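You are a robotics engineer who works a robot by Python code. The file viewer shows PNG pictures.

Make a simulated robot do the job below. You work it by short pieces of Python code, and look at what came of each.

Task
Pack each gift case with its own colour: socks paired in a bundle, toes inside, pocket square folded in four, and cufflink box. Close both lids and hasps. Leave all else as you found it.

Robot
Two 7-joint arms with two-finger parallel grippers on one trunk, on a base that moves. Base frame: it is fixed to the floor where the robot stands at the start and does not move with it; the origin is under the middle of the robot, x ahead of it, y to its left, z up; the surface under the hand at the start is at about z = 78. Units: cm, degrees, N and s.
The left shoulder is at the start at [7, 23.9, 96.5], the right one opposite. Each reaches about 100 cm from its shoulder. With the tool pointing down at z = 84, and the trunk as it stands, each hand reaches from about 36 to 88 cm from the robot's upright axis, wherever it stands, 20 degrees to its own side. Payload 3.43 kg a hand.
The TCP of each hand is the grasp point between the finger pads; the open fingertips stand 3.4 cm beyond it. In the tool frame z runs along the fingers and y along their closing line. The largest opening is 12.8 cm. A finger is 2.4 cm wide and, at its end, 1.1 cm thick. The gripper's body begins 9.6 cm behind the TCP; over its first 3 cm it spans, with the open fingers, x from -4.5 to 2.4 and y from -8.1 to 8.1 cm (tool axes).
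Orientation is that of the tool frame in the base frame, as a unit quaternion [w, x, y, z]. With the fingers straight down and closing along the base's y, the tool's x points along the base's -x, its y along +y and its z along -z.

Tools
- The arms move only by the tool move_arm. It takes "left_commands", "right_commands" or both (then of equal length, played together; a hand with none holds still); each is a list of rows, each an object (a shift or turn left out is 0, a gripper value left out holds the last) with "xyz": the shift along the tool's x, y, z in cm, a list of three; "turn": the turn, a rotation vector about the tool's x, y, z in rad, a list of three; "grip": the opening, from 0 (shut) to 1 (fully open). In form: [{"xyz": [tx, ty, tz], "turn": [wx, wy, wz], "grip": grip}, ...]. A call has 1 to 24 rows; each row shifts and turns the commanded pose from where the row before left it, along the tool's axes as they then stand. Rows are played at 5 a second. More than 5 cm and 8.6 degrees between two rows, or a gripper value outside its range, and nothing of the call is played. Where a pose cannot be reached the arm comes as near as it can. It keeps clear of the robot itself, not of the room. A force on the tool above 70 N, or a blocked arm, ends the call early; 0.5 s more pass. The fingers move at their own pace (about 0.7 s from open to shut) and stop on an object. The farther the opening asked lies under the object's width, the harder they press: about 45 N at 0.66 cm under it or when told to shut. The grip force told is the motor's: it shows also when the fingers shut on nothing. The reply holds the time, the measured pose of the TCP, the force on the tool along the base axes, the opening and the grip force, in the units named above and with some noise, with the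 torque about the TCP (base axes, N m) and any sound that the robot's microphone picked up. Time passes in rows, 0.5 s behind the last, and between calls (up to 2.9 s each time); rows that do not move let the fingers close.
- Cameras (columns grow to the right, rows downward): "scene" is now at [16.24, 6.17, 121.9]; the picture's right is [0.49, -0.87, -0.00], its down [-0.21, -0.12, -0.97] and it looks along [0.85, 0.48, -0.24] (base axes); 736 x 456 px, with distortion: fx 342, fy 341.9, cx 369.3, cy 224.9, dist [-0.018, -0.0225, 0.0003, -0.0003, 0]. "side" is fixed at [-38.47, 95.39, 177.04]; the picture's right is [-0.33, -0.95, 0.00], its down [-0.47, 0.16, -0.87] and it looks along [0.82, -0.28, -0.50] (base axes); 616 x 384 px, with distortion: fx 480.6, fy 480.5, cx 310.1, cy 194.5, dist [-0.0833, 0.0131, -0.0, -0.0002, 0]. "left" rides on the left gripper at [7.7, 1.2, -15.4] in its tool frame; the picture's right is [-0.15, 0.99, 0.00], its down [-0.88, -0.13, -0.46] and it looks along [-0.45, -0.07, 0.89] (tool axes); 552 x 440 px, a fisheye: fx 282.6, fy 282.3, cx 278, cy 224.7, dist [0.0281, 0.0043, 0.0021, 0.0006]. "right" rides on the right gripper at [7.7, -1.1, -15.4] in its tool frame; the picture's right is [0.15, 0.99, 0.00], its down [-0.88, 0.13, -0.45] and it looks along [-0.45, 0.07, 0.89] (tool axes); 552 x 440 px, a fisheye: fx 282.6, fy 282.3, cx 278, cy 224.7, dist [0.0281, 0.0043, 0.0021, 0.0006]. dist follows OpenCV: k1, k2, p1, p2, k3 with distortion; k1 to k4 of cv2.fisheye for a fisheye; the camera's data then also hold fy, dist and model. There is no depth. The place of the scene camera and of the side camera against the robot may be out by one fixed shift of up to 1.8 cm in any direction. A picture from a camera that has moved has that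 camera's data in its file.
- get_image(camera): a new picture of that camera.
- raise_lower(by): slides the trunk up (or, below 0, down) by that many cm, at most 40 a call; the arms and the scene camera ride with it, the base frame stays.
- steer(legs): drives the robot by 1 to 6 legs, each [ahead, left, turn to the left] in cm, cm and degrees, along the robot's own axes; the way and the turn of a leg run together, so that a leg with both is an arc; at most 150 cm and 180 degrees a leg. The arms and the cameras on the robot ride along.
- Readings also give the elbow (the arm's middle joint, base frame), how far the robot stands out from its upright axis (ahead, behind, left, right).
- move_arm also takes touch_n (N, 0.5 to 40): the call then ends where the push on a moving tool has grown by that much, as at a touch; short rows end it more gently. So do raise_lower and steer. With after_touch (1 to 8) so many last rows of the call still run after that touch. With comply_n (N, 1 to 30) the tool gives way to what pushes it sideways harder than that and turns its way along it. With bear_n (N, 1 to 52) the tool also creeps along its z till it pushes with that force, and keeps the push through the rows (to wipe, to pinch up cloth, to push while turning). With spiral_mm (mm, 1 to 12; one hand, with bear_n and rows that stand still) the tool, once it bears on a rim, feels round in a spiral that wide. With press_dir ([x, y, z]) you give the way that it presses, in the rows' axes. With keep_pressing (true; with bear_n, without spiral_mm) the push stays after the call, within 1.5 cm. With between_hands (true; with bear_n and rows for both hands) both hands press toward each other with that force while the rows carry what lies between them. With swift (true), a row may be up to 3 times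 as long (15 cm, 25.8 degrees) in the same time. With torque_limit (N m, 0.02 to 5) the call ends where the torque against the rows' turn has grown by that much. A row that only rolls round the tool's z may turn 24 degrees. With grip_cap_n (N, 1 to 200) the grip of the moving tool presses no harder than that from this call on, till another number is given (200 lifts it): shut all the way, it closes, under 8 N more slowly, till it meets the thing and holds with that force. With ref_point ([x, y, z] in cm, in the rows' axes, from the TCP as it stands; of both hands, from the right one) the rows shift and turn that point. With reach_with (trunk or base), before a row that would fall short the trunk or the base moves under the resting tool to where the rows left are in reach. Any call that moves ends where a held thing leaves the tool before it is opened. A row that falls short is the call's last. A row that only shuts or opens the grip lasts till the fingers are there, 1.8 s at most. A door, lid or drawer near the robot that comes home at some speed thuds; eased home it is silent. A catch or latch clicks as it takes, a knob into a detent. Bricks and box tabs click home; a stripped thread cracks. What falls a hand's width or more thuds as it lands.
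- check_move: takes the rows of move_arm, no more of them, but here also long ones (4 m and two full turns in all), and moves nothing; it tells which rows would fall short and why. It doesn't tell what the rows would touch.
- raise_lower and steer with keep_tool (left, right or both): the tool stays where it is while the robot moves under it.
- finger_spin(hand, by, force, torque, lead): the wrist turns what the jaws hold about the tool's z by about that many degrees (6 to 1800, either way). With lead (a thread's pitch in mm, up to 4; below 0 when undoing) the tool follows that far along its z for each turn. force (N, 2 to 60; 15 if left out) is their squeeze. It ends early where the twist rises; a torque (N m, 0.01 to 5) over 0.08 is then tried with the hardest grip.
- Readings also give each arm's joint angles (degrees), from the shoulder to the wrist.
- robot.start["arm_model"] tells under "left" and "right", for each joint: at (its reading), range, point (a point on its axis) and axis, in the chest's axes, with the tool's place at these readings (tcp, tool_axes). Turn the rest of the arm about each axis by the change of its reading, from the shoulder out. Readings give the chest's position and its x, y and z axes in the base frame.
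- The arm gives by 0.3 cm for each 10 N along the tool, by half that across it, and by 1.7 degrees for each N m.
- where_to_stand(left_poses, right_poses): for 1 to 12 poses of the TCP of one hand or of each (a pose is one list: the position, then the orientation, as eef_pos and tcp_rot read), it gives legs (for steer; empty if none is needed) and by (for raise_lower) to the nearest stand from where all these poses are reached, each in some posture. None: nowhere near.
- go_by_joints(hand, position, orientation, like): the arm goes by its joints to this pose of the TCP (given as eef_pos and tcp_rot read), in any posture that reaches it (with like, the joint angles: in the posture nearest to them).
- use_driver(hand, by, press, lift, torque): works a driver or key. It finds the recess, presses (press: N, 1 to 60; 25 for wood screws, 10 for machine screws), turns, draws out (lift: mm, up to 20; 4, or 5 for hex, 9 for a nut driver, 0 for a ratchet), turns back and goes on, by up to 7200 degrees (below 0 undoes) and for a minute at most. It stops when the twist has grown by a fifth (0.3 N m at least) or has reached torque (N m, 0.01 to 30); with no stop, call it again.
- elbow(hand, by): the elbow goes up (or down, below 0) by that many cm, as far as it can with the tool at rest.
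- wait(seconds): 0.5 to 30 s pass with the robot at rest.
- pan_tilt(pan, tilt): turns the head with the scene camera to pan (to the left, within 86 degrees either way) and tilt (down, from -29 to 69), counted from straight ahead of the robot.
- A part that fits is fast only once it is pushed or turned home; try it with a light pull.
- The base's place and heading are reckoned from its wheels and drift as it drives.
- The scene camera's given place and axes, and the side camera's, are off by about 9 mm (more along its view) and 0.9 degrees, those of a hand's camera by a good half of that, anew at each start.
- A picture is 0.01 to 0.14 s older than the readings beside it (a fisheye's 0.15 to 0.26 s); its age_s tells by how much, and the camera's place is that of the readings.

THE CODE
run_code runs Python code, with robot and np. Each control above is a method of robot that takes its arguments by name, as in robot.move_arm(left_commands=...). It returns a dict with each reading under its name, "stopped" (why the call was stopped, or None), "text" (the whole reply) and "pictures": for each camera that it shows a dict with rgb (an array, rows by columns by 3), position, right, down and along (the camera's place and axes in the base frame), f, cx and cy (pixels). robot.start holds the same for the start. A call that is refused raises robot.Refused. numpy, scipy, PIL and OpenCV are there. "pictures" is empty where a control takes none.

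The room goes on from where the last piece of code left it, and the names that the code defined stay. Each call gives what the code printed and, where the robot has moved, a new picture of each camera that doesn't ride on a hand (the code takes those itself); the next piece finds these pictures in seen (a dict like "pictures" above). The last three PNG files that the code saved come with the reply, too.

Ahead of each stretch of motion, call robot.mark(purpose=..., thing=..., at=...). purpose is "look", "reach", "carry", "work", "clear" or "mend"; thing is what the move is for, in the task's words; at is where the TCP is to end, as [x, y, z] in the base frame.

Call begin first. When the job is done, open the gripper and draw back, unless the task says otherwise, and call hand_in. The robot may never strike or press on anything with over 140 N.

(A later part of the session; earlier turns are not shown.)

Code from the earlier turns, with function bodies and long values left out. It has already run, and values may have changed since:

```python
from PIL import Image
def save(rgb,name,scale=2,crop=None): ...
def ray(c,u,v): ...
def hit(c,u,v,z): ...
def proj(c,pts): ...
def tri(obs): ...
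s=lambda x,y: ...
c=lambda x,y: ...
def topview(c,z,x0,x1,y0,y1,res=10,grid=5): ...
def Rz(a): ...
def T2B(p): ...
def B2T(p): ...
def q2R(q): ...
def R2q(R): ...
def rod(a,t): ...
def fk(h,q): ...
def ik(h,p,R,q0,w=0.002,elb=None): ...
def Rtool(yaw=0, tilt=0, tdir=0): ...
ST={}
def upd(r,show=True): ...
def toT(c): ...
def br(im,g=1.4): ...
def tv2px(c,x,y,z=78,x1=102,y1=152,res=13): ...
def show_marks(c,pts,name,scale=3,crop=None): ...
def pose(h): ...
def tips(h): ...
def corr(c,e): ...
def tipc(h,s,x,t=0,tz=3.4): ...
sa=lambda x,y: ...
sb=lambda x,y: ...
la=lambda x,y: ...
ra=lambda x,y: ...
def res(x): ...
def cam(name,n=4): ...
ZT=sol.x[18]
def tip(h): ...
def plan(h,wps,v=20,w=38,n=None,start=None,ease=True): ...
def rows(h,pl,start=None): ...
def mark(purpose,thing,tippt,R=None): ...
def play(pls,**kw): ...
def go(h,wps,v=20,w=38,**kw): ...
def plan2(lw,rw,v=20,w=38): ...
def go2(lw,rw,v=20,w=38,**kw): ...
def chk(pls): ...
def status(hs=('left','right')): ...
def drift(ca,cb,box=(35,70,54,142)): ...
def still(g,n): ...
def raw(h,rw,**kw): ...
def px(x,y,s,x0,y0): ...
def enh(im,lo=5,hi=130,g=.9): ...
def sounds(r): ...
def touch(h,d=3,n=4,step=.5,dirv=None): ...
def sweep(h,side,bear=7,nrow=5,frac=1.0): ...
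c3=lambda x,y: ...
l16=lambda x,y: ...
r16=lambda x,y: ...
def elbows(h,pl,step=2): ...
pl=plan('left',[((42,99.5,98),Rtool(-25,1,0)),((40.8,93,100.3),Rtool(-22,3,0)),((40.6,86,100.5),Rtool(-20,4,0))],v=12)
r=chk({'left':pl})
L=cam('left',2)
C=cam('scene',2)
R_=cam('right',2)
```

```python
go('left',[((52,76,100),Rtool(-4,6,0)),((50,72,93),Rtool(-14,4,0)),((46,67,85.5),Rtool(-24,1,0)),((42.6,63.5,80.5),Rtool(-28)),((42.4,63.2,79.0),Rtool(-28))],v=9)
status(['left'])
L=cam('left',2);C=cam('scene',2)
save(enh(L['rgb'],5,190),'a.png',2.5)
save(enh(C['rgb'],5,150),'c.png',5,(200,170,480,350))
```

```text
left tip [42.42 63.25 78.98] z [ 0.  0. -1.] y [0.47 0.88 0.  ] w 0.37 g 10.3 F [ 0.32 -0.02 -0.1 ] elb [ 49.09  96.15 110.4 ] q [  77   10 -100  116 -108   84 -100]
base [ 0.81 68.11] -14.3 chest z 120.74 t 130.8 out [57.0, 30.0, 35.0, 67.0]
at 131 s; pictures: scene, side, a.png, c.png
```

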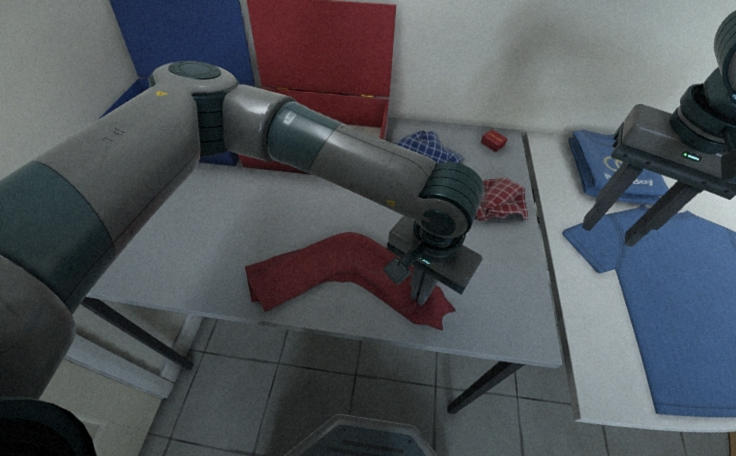

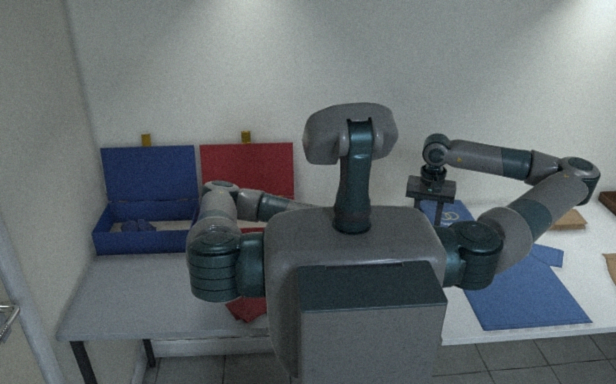

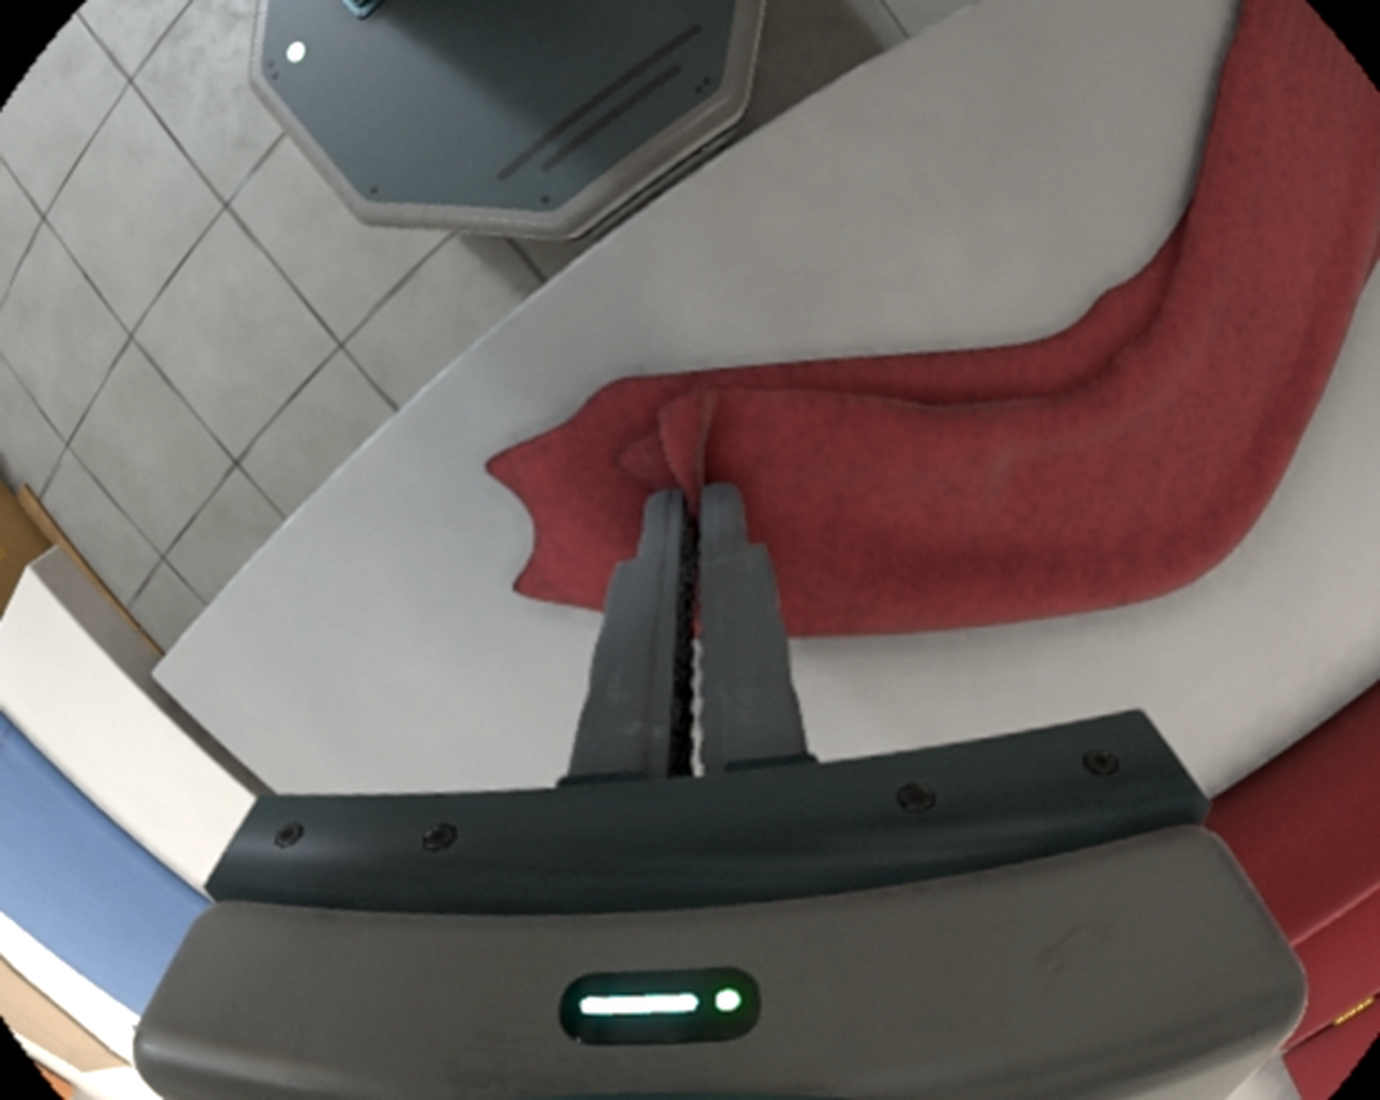

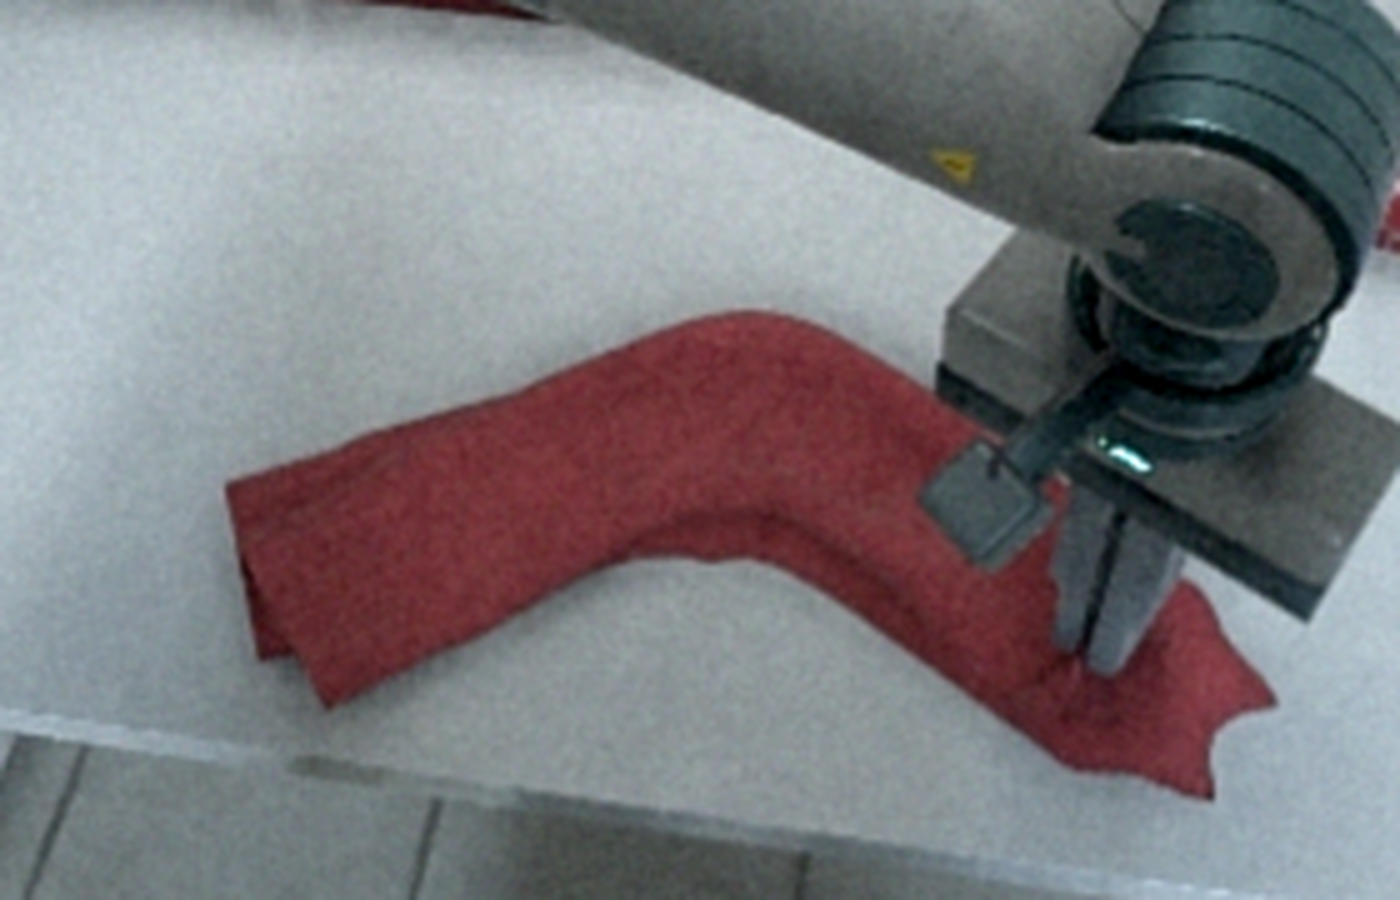

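```python
Rg=Rtool(-28)@rod(np.array([1.,0,0]),-0.03)
mark('reach','red socks',(42.8,64,78.4),Rg)
go('left',[((42.3,63.0,79.6),Rtool(-28),2.2),((41.7,62.0,79.8),Rg,5.6)],v=2.5,grip_cap_n=200)
touch('left',2.5,n=3);status(['left'])
L=cam('left',2);save(enh(L['rgb'],5,190),'a.png',3,(80,60,480,330))
sweep('left',+1,bear=7,frac=.8)
status(['left'])
L=cam('left',2);save(enh(L['rgb'],5,190),'b.png',3,(80,60,480,330))
```

```text
STOPPED stopped in row 5 (left hand): the force on the tool changed by as much as was asked; the commanded pose now lies on the row's line, as far along as the tool got
left tip [41.75 62.01 78.35] z [ 0.01  0.02 -1.  ] y [0.47 0.88 0.03] w 5.58 g 0.1 F [ 0.08 -0.7   2.2 ] elb [ 49.13  94.   110.1 ] q [  76    7 -101  114 -108   86  -99]
base [ 0.81 68.11] -14.3 chest z 120.73 t 133.7 out [57.0, 30.0, 33.0, 67.0]
left tip [42.64 63.76 78.34] z [ 0.01  0.03 -1.  ] y [0.47 0.88 0.03] w 0.65 g 15.7 F [-1.76 -1.18  6.2 ] elb [ 49.04  95.93 110.4 ] q [  77    9 -102  115 -108   85 -101]
base [ 0.81 68.11] -14.3 chest z 120.74 t 140.2 out [56.0, 30.0, 35.0, 66.0]
at 140 s; pictures: scene, side, a.png, b.png
```

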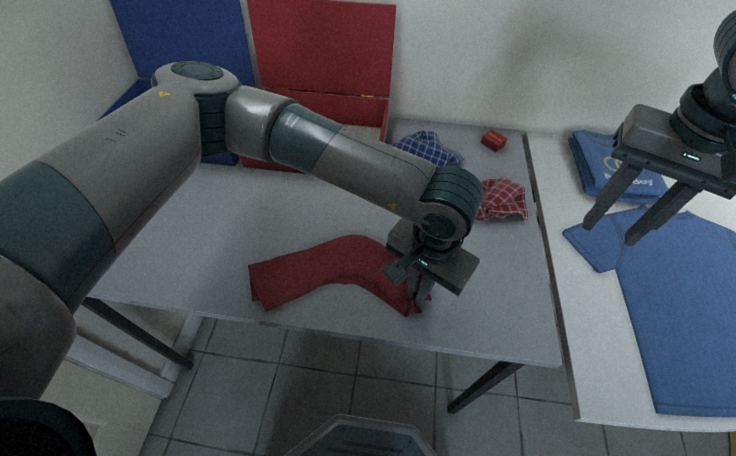

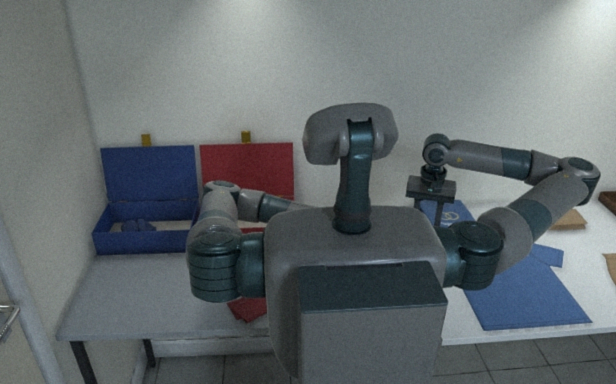

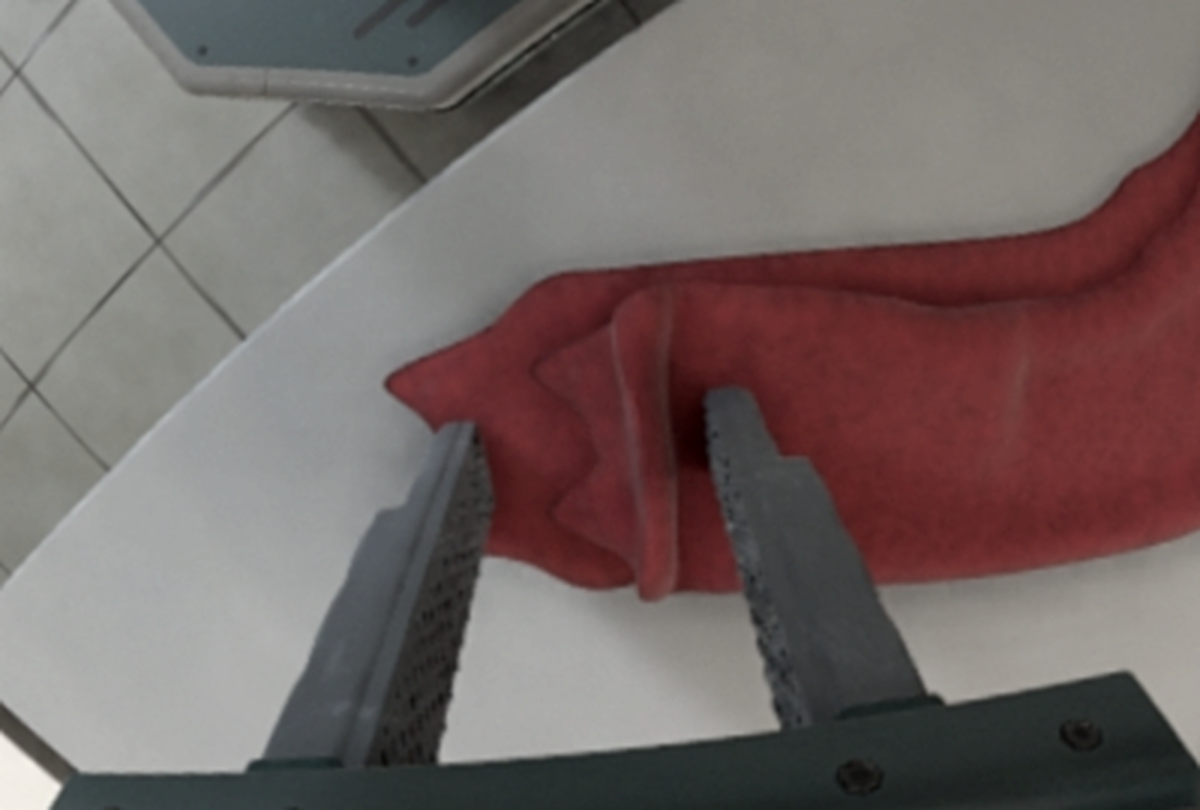

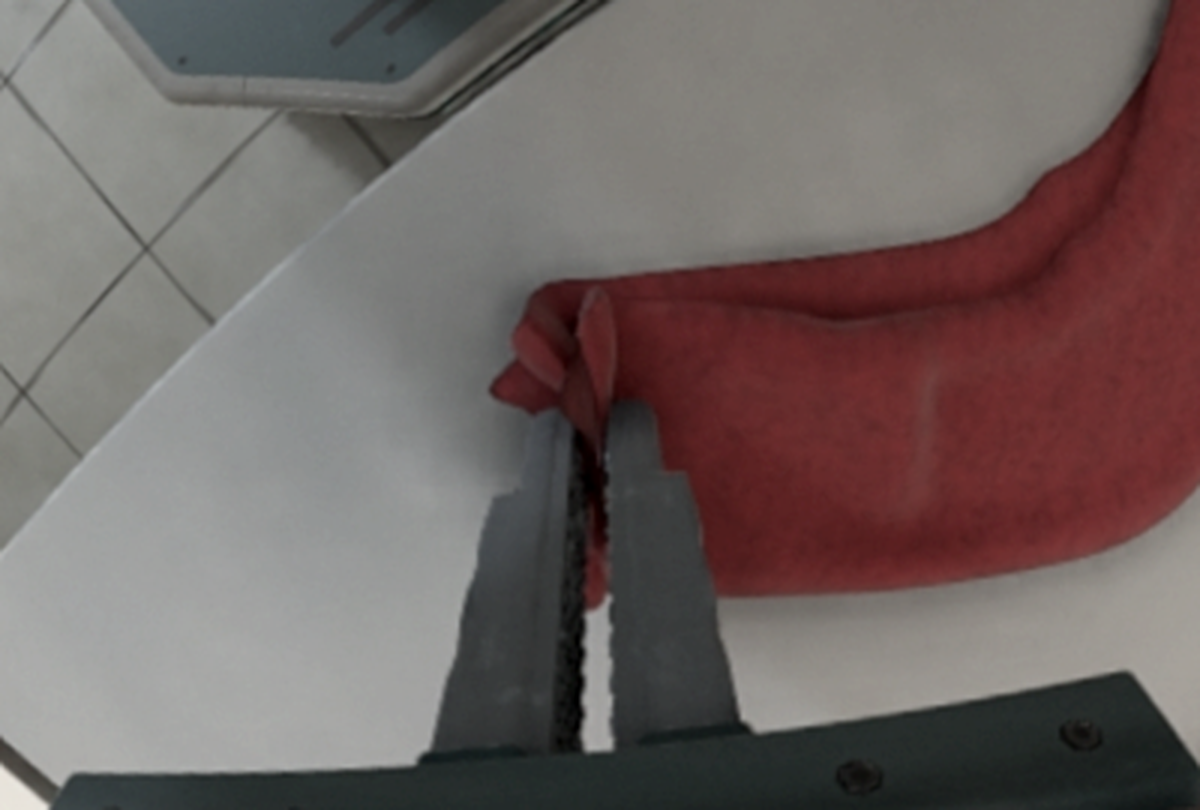

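```python
mark('work','red socks',(47.7,78.3,80))
pl=plan('left',[((43.4,65.3,82.5),Rtool(-27)),((45.4,70.4,85.3),Rtool(-22,4,255)),((47.2,76,84),Rtool(-16,9,255)),((47.7,78.2,81),Rtool(-13,11,257)),((47.7,78.3,79.9),Rtool(-13,11,257))],v=9)
chk({'left':pl});play({'left':pl});status(['left'])
L=cam('left',2);save(enh(L['rgb'],5,190),'a.png',3,(80,60,480,330))
print(ST['left_width'])
if ST['left_width']>0.42:
    mark('clear','red socks',(45,88,87))
    go('left',[((47.7,78.3,80.0),Rtool(-13,10,257),2.0)],v=3)
    pl=plan('left',[((47.8,78.6,83),Rtool(-13,7,257),2.2),((47,81,86.5),Rtool(-6,3,257),3),((43,90,86),Rtool(20),4.6),((41.6,92,83.5),Rtool(28),4.6)],v=14)
    chk({'left':pl});play({'left':pl});status(['left'])
    L=cam('left',4);C=cam('scene')
    save(enh(L['rgb'],5,190),'b.png',3,(0,40,460,330))
    Image.fromarray(enh(topview(L,ZT+.2,32,58,68,102,40,2),5,190)).save('c.png')
```

```text
CHECK every row is in reach
left tip [47.69 78.4  79.61] z [-0.03 -0.19 -0.98] y [ 0.22  0.96 -0.19] w 0.65 g 14.8 F [0.34 0.29 0.5 ] elb [ 41.41 116.27 110.7 ] q [  74   39  -94  121 -105   74 -110]
base [ 0.81 68.11] -14.3 chest z 120.74 t 143.6 out [52.0, 30.0, 55.0, 66.0]
0.65
CHECK every row is in reach
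left tip [41.64 91.94 83.52] z [-0.01  0.   -1.  ] y [-0.47  0.88  0.  ] w 4.56 g 0.0 F [ 0.52  1.99 -1.3 ] elb [ 34.45 124.8  114.71] q [  78   54  -96  137 -106   85  -69]
base [ 0.81 68.11] -14.3 chest z 120.75 t 147.8 out [51.0, 30.0, 64.0, 66.0]
at 148 s; pictures: scene, side, a.png, b.png, c.png
```

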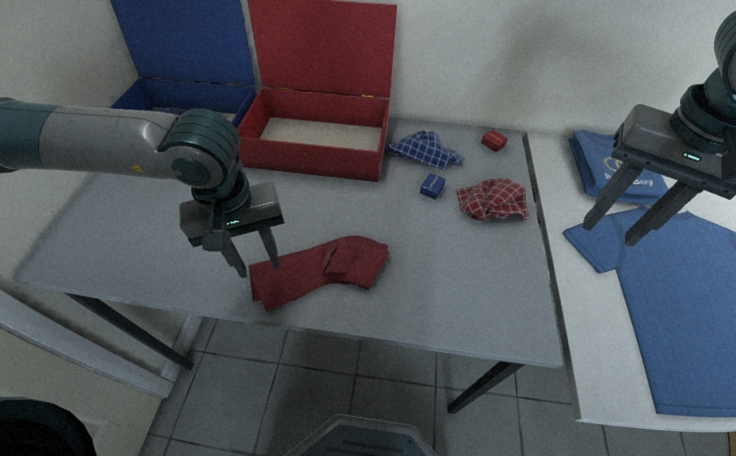

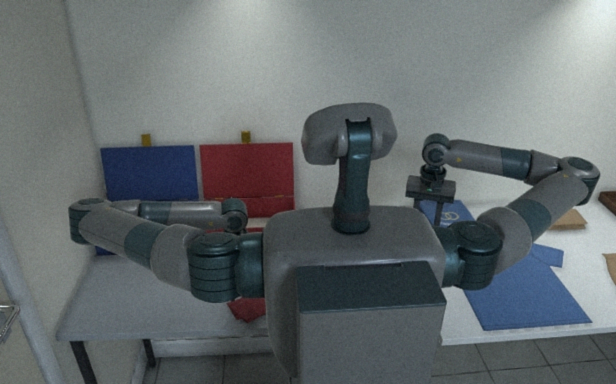

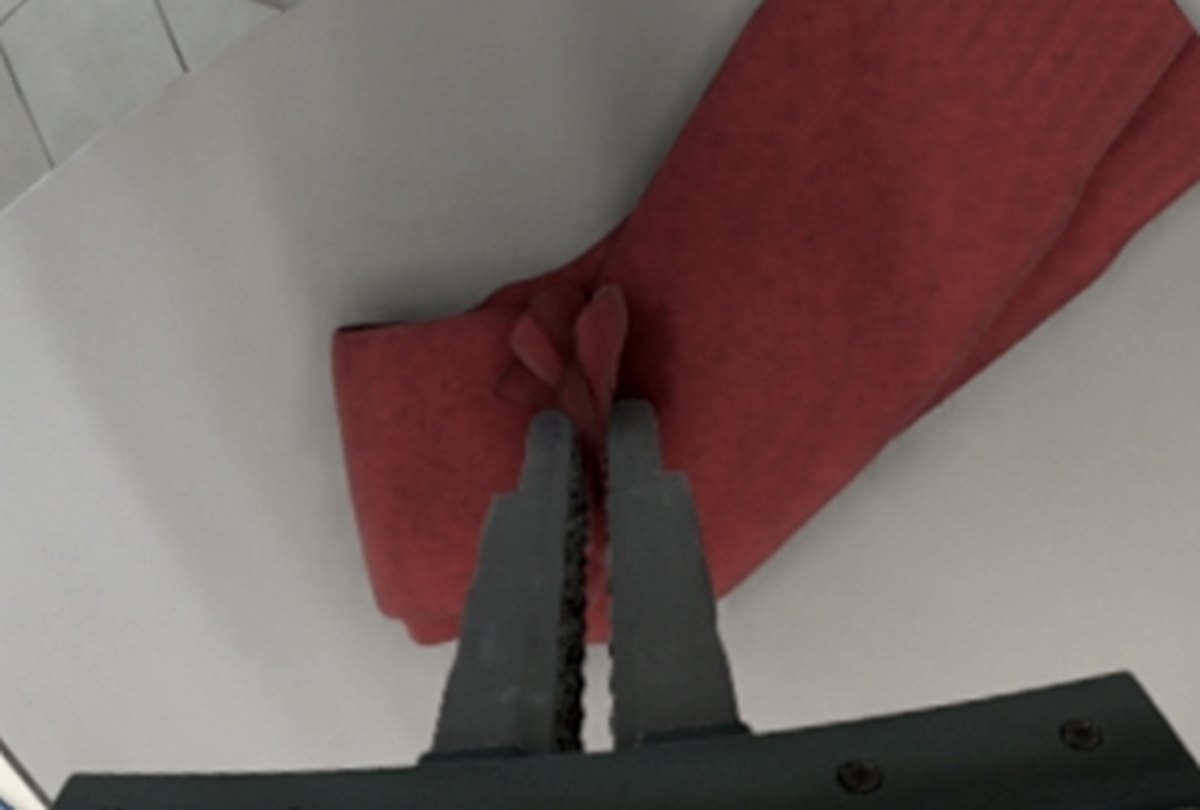

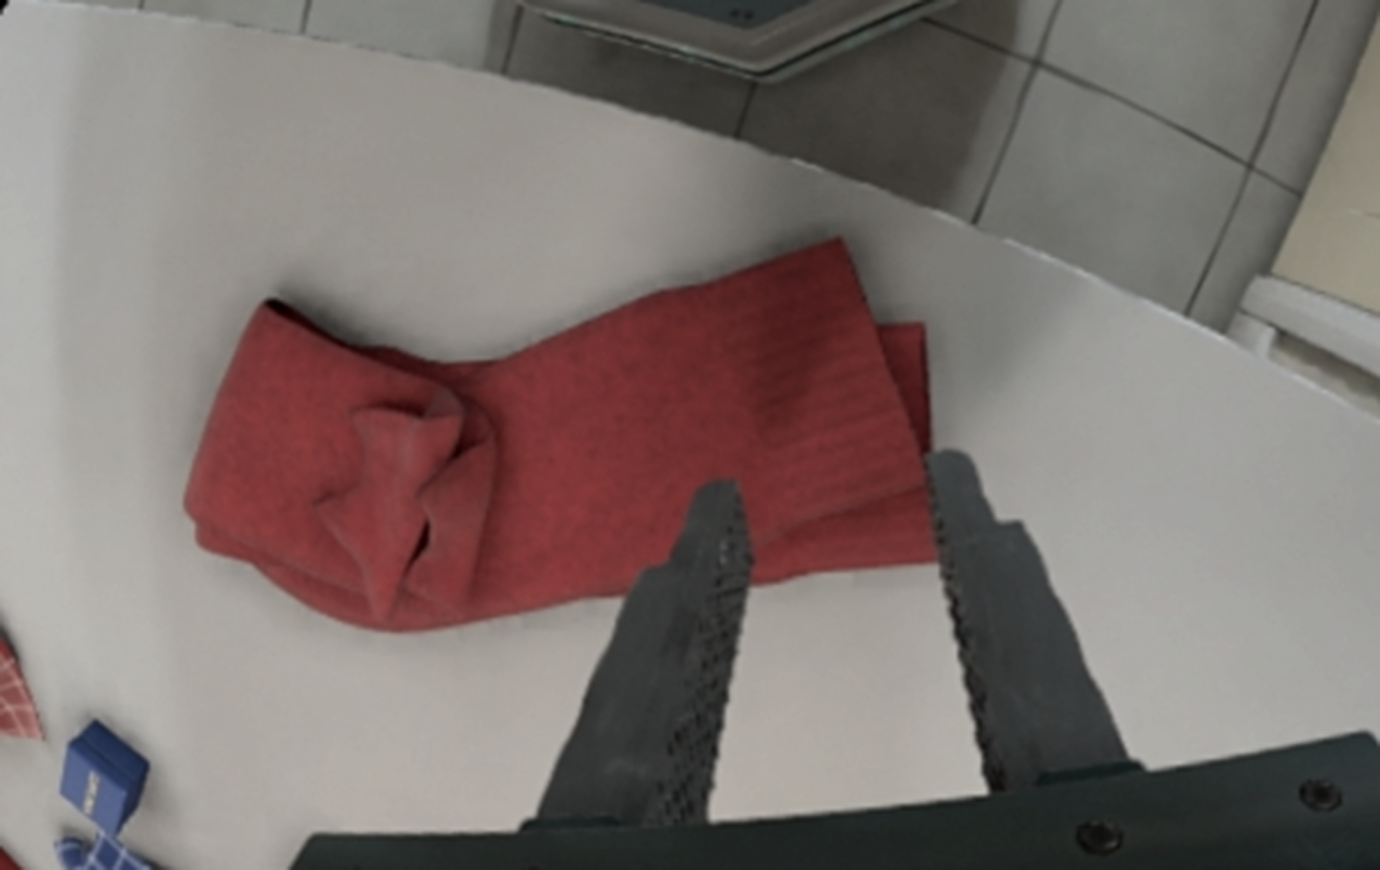

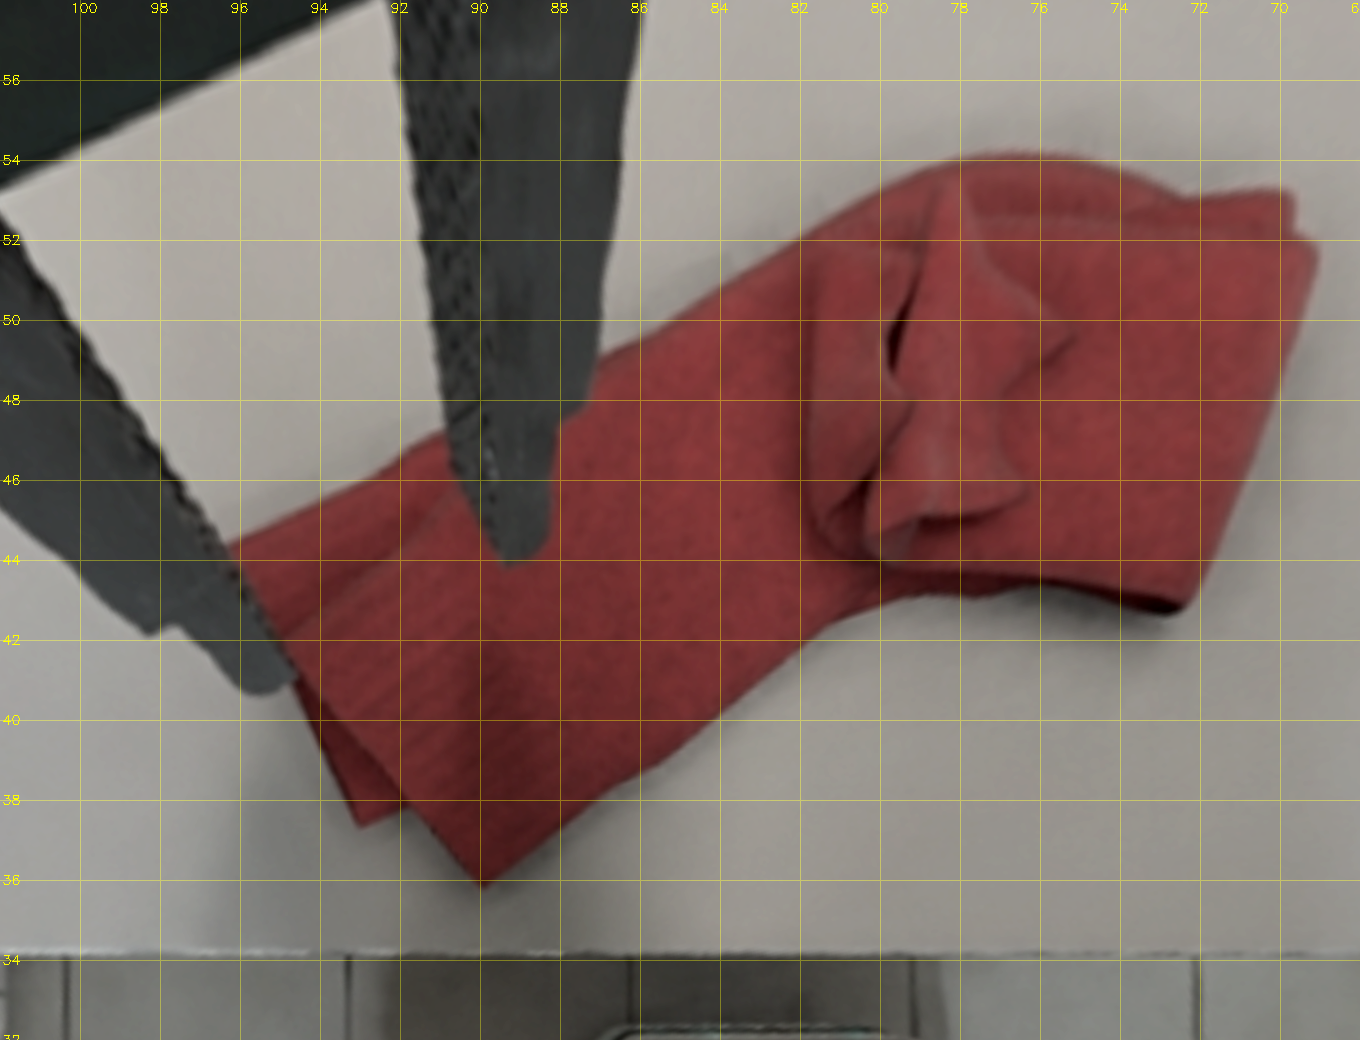

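```python
Rg=Rtool(29)@rod(np.array([1.,0,0]),0.045)
mark('reach','red socks',(41.2,91.5,78.4),Rg)
go('left',[((41.15,91.5,80.2),Rg,4.6)],v=8)
touch('left',3,n=3);status(['left'])
r=sweep('left',-1,bear=8,frac=.6,nrow=4)
status(['left'])
L=cam('left',4);C=cam('scene')
save(enh(L['rgb'],5,170),'a.png',3,(0,40,460,330))
save(enh(C['rgb'],5,150),'c.png',5,(200,170,480,350))
```

```text
STOPPED stopped in row 6 (left hand): the force on the tool changed by as much as was asked; the commanded pose now lies on the row's line, as far along as the tool got
left tip [41.14 91.48 78.57] z [ 0.02 -0.03 -1.  ] y [-0.48  0.88 -0.04] w 4.56 g 0.0 F [-0.25  0.56  2.4 ] elb [ 33.38 124.94 111.5 ] q [  71   54  -97  136 -115   80  -68]
base [ 0.81 68.11] -14.3 chest z 120.74 t 150.8 out [51.0, 30.0, 64.0, 66.0]
left tip [41.73 90.41 78.47] z [ 0.02 -0.04 -1.  ] y [-0.48  0.88 -0.04] w 0.71 g 12.2 F [-0.38  1.86  7.6 ] elb [ 34.21 124.12 111.2 ] q [  71   53  -97  134 -115   80  -68]
base [ 0.81 68.11] -14.3 chest z 120.75 t 157.1 out [51.0, 30.0, 63.0, 66.0]
at 157 s; pictures: scene, side, a.png, c.png
```

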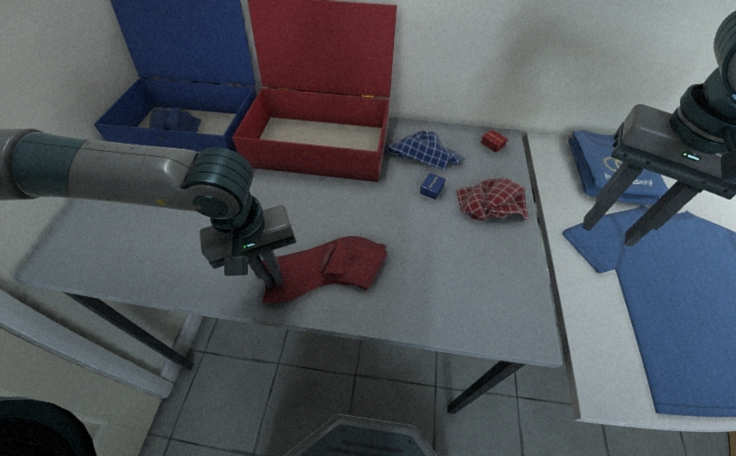

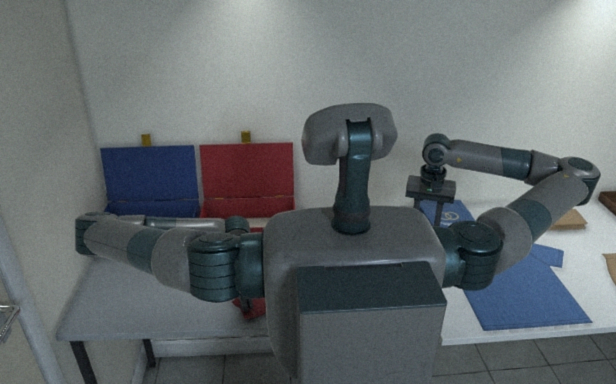

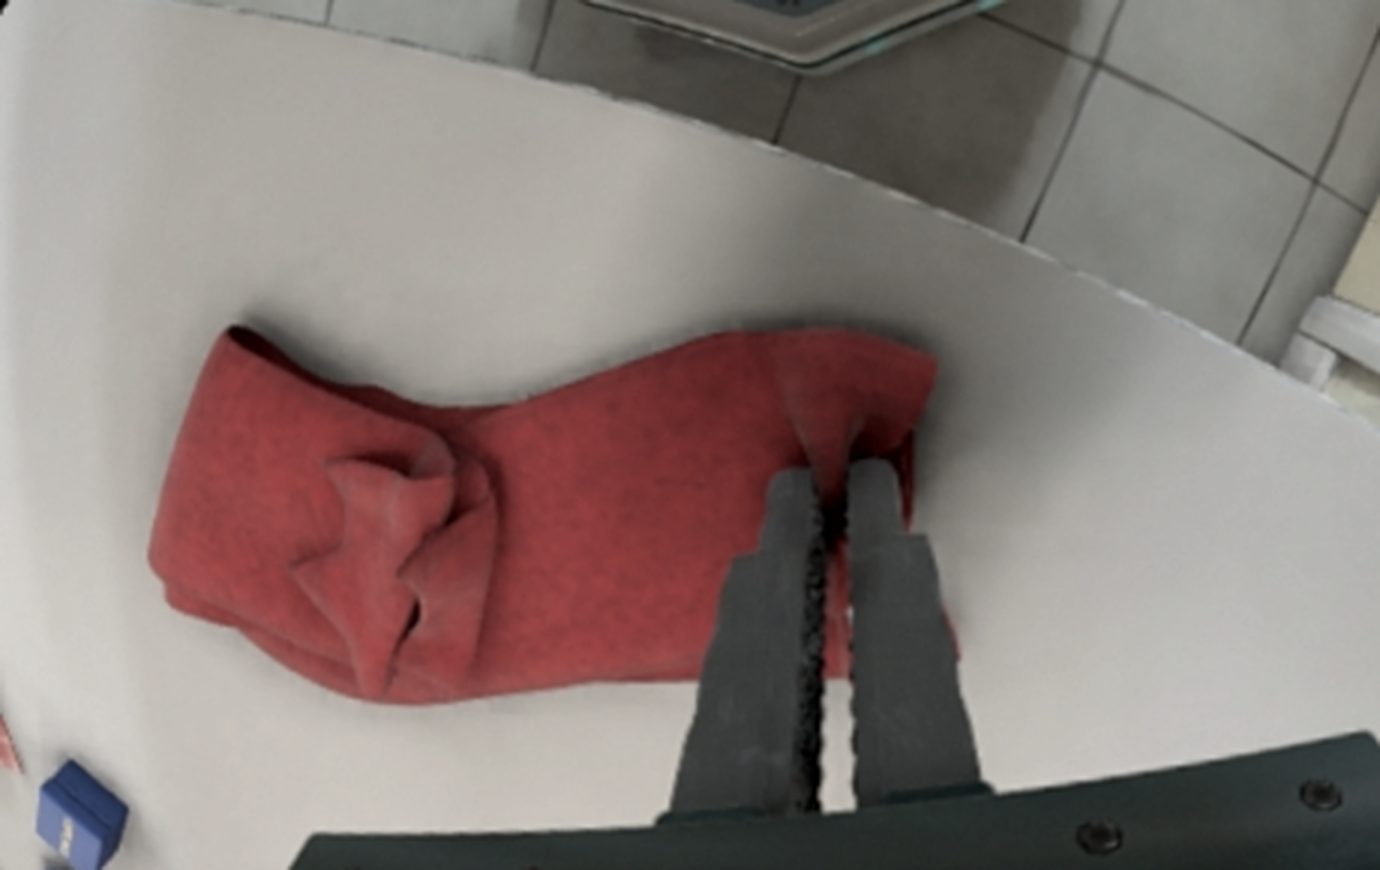

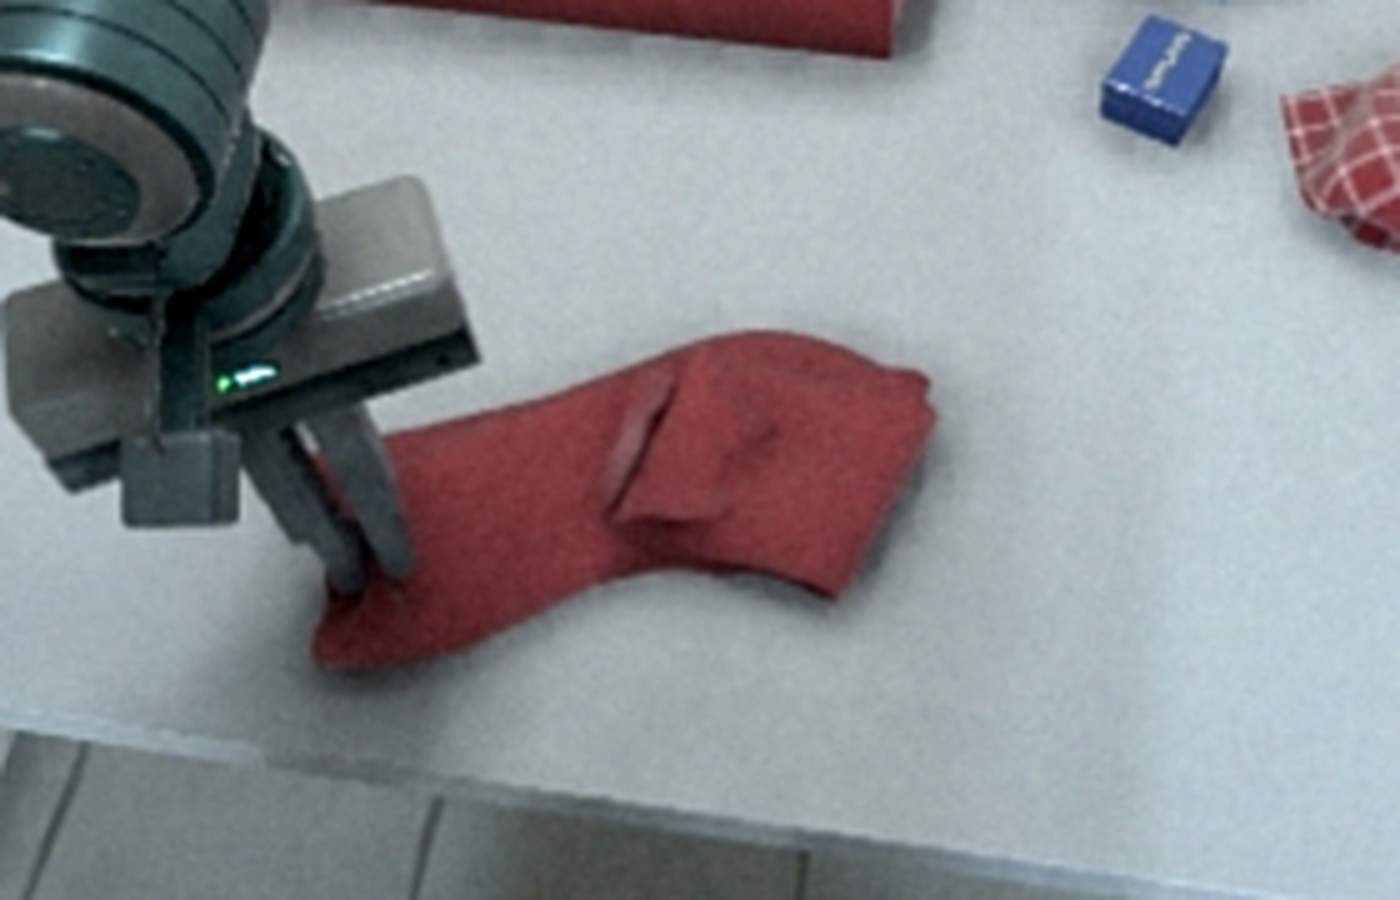

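```python
mark('work','red socks',(47.9,73.3,80.4))
pl=plan('left',[((42.6,88.9,83.3),Rtool(26)),((45,84.3,87.6),Rtool(17,6,100)),((47.2,78.3,86.8),Rtool(7,14,95)),((47.8,74.3,83.2),Rtool(0,21,90)),((47.9,73.3,80.6),Rtool(-3,23,88))],v=9,w=25)
r=chk({'left':pl});play({'left':pl});status()
L=cam('left',4);C=cam('scene')
save(enh(L['rgb'],5,170),'a.png',3,(60,40,520,330))
save(enh(C['rgb'],5,150),'c.png',5,(200,170,480,350))
```

```text
CHECK every row is in reach
left tip [47.97 73.33 80.39] z [ 0.01  0.39 -0.92] y [0.04 0.92 0.39] w 0.68 g 10.6 F [-0.91 -1.27  1.5 ] elb [ 49.97  95.55 114.7 ] q [  83    9 -107  107  -99   98  -82]
right tip [47.07 39.02 97.97] z [ 0.  0. -1.] y [0.34 0.94 0.  ] w 4.56 g 0.0 F [ 0.32 -0.02 -0.4 ] elb [ 32.16   8.63 122.7 ] q [ 94  60 -87 130 -84  94 -90]
base [ 0.81 68.11] -14.3 chest z 120.72 t 161.4 out [57.0, 30.0, 34.0, 67.0]
at 161 s; pictures: scene, side, a.png, c.png
```

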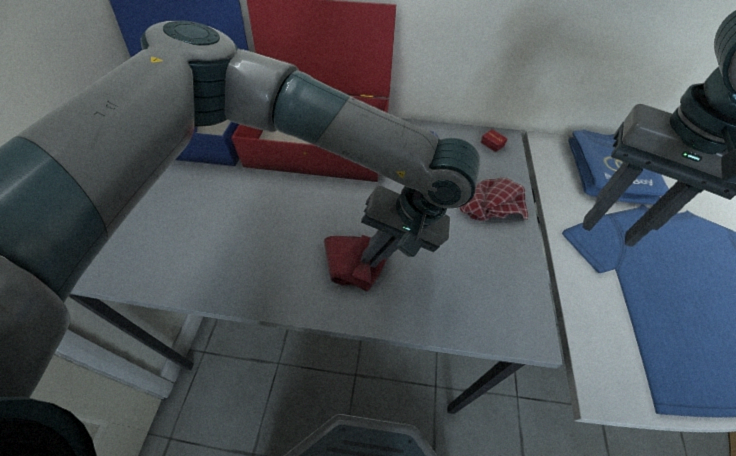

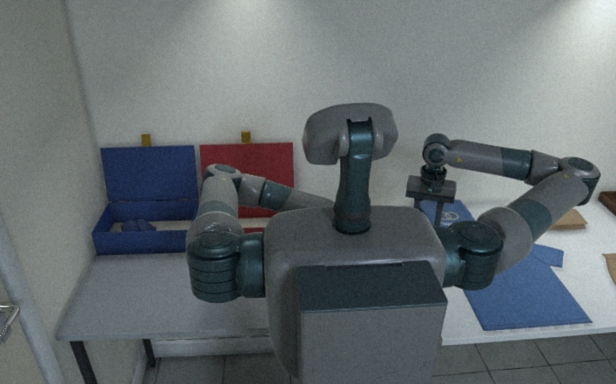

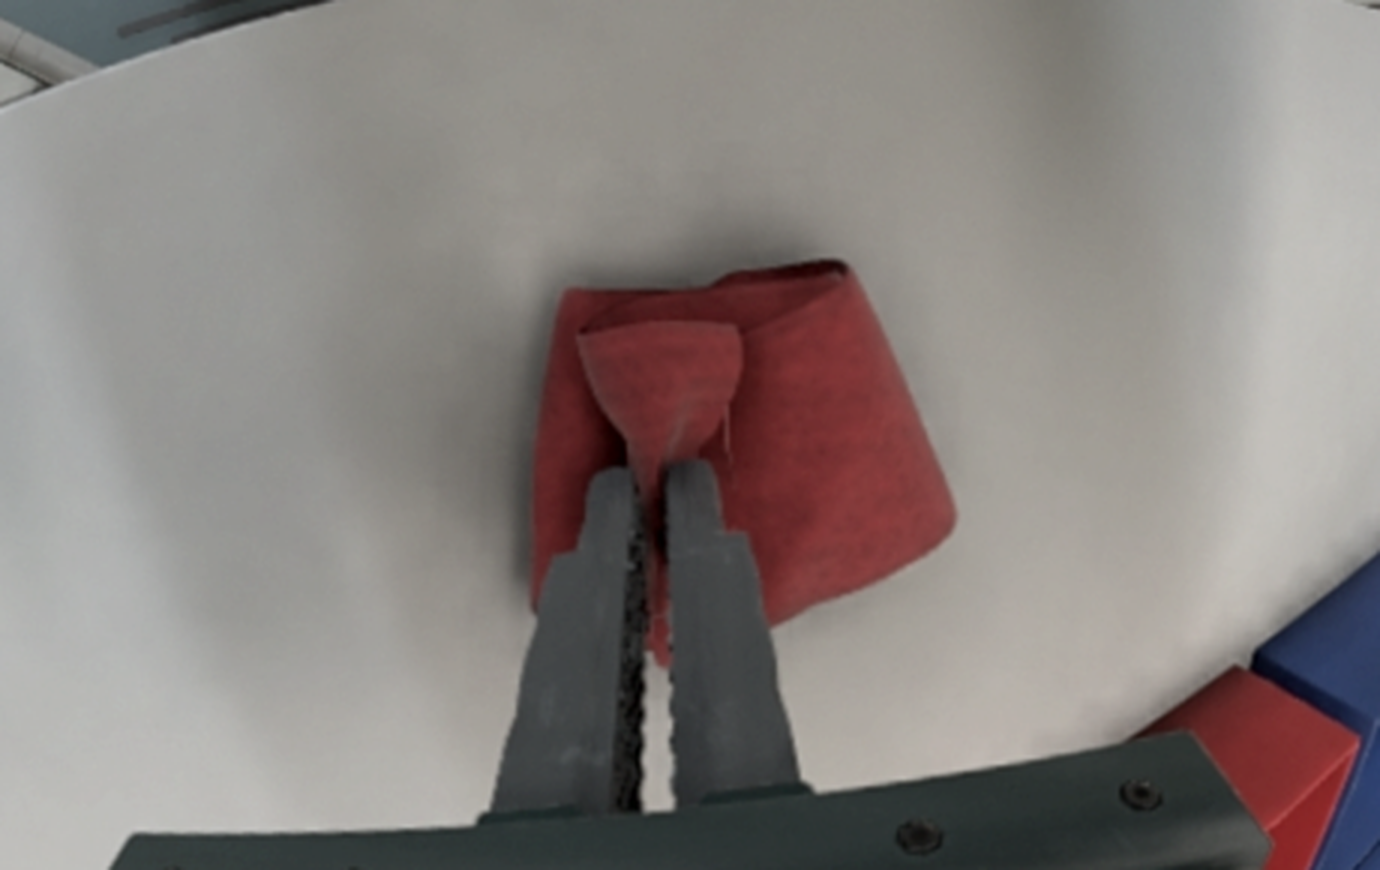

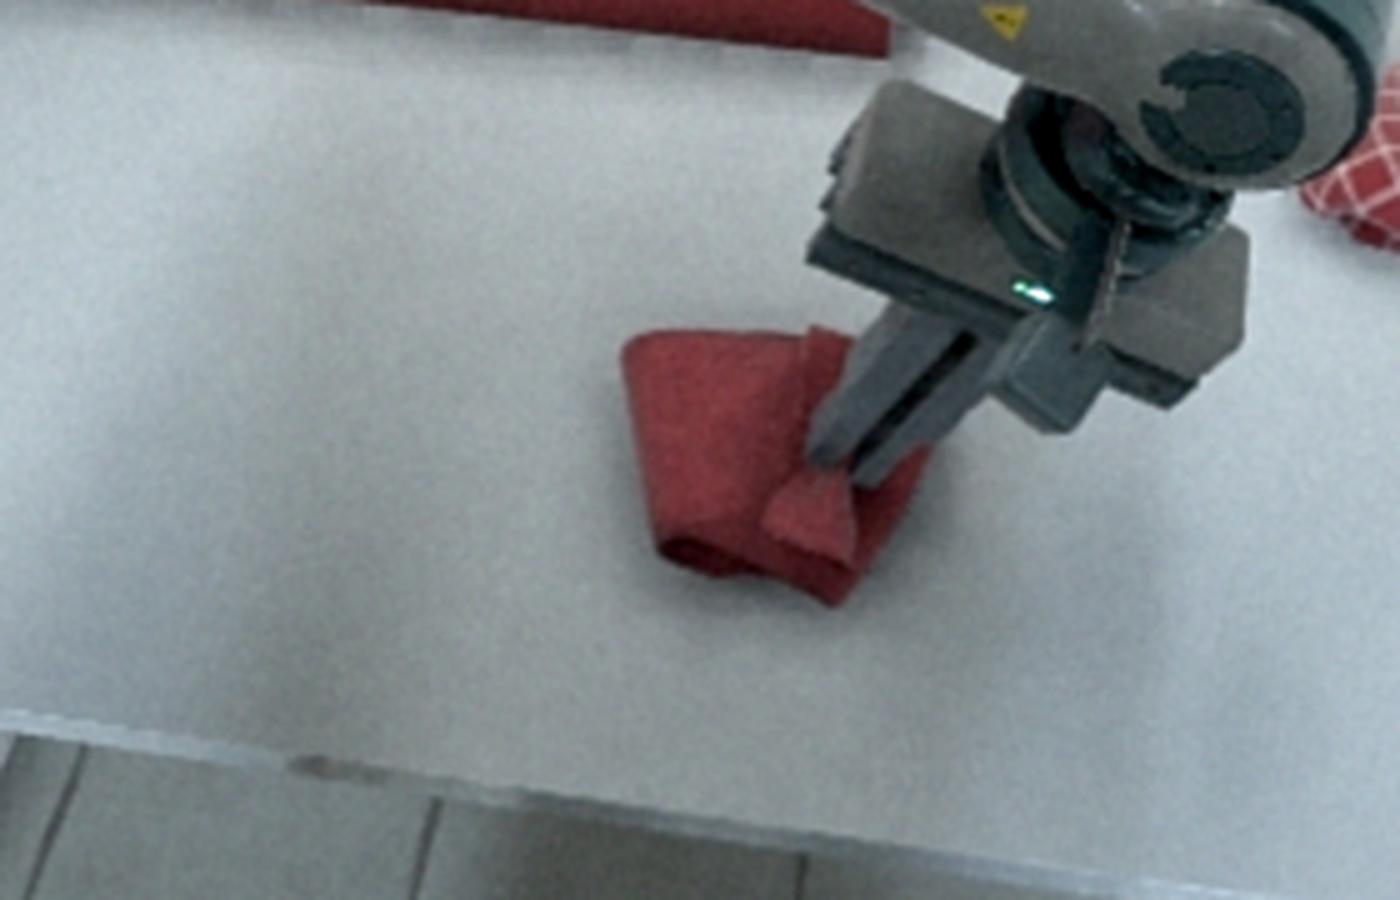

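```python
mark('clear','red socks',(48.2,76,87))
go('left',[((47.9,73.2,80.6),Rtool(-3,23,88),1.2),((47.9,72.9,81.1),Rtool(-3,23,88),2.2)],v=1.6)
go('left',[((47.9,71.6,84.2),Rtool(-3,21,88),2.6),((48,73,87),Rtool(-2,10,88),7),((48.2,76,87),Rtool(0),12.8)],v=12)
status(['left'])
L=cam('left',4);C=cam('scene')
save(enh(L['rgb'],5,170),'a.png',4,(100,100,450,330))
save(enh(C['rgb'],5,150),'b.png',8,(290,200,430,320))
Image.fromarray(enh(topview(L,79.3,36,60,64,90,45,2),5,170)).save('c.png')
```

```text
left tip [48.19 75.97 86.99] z [ 0.  0. -1.] y [-0.  1.  0.] w 12.75 g 0.0 F [-0.52 -1.17  0.1 ] elb [ 46.41 109.71 116.9 ] q [ 85  29 -95 122 -98  86 -86]
base [ 0.81 68.11] -14.3 chest z 120.72 t 164.7 out [55.0, 30.0, 48.0, 66.0]
at 165 s; pictures: scene, side, a.png, b.png, c.png
```

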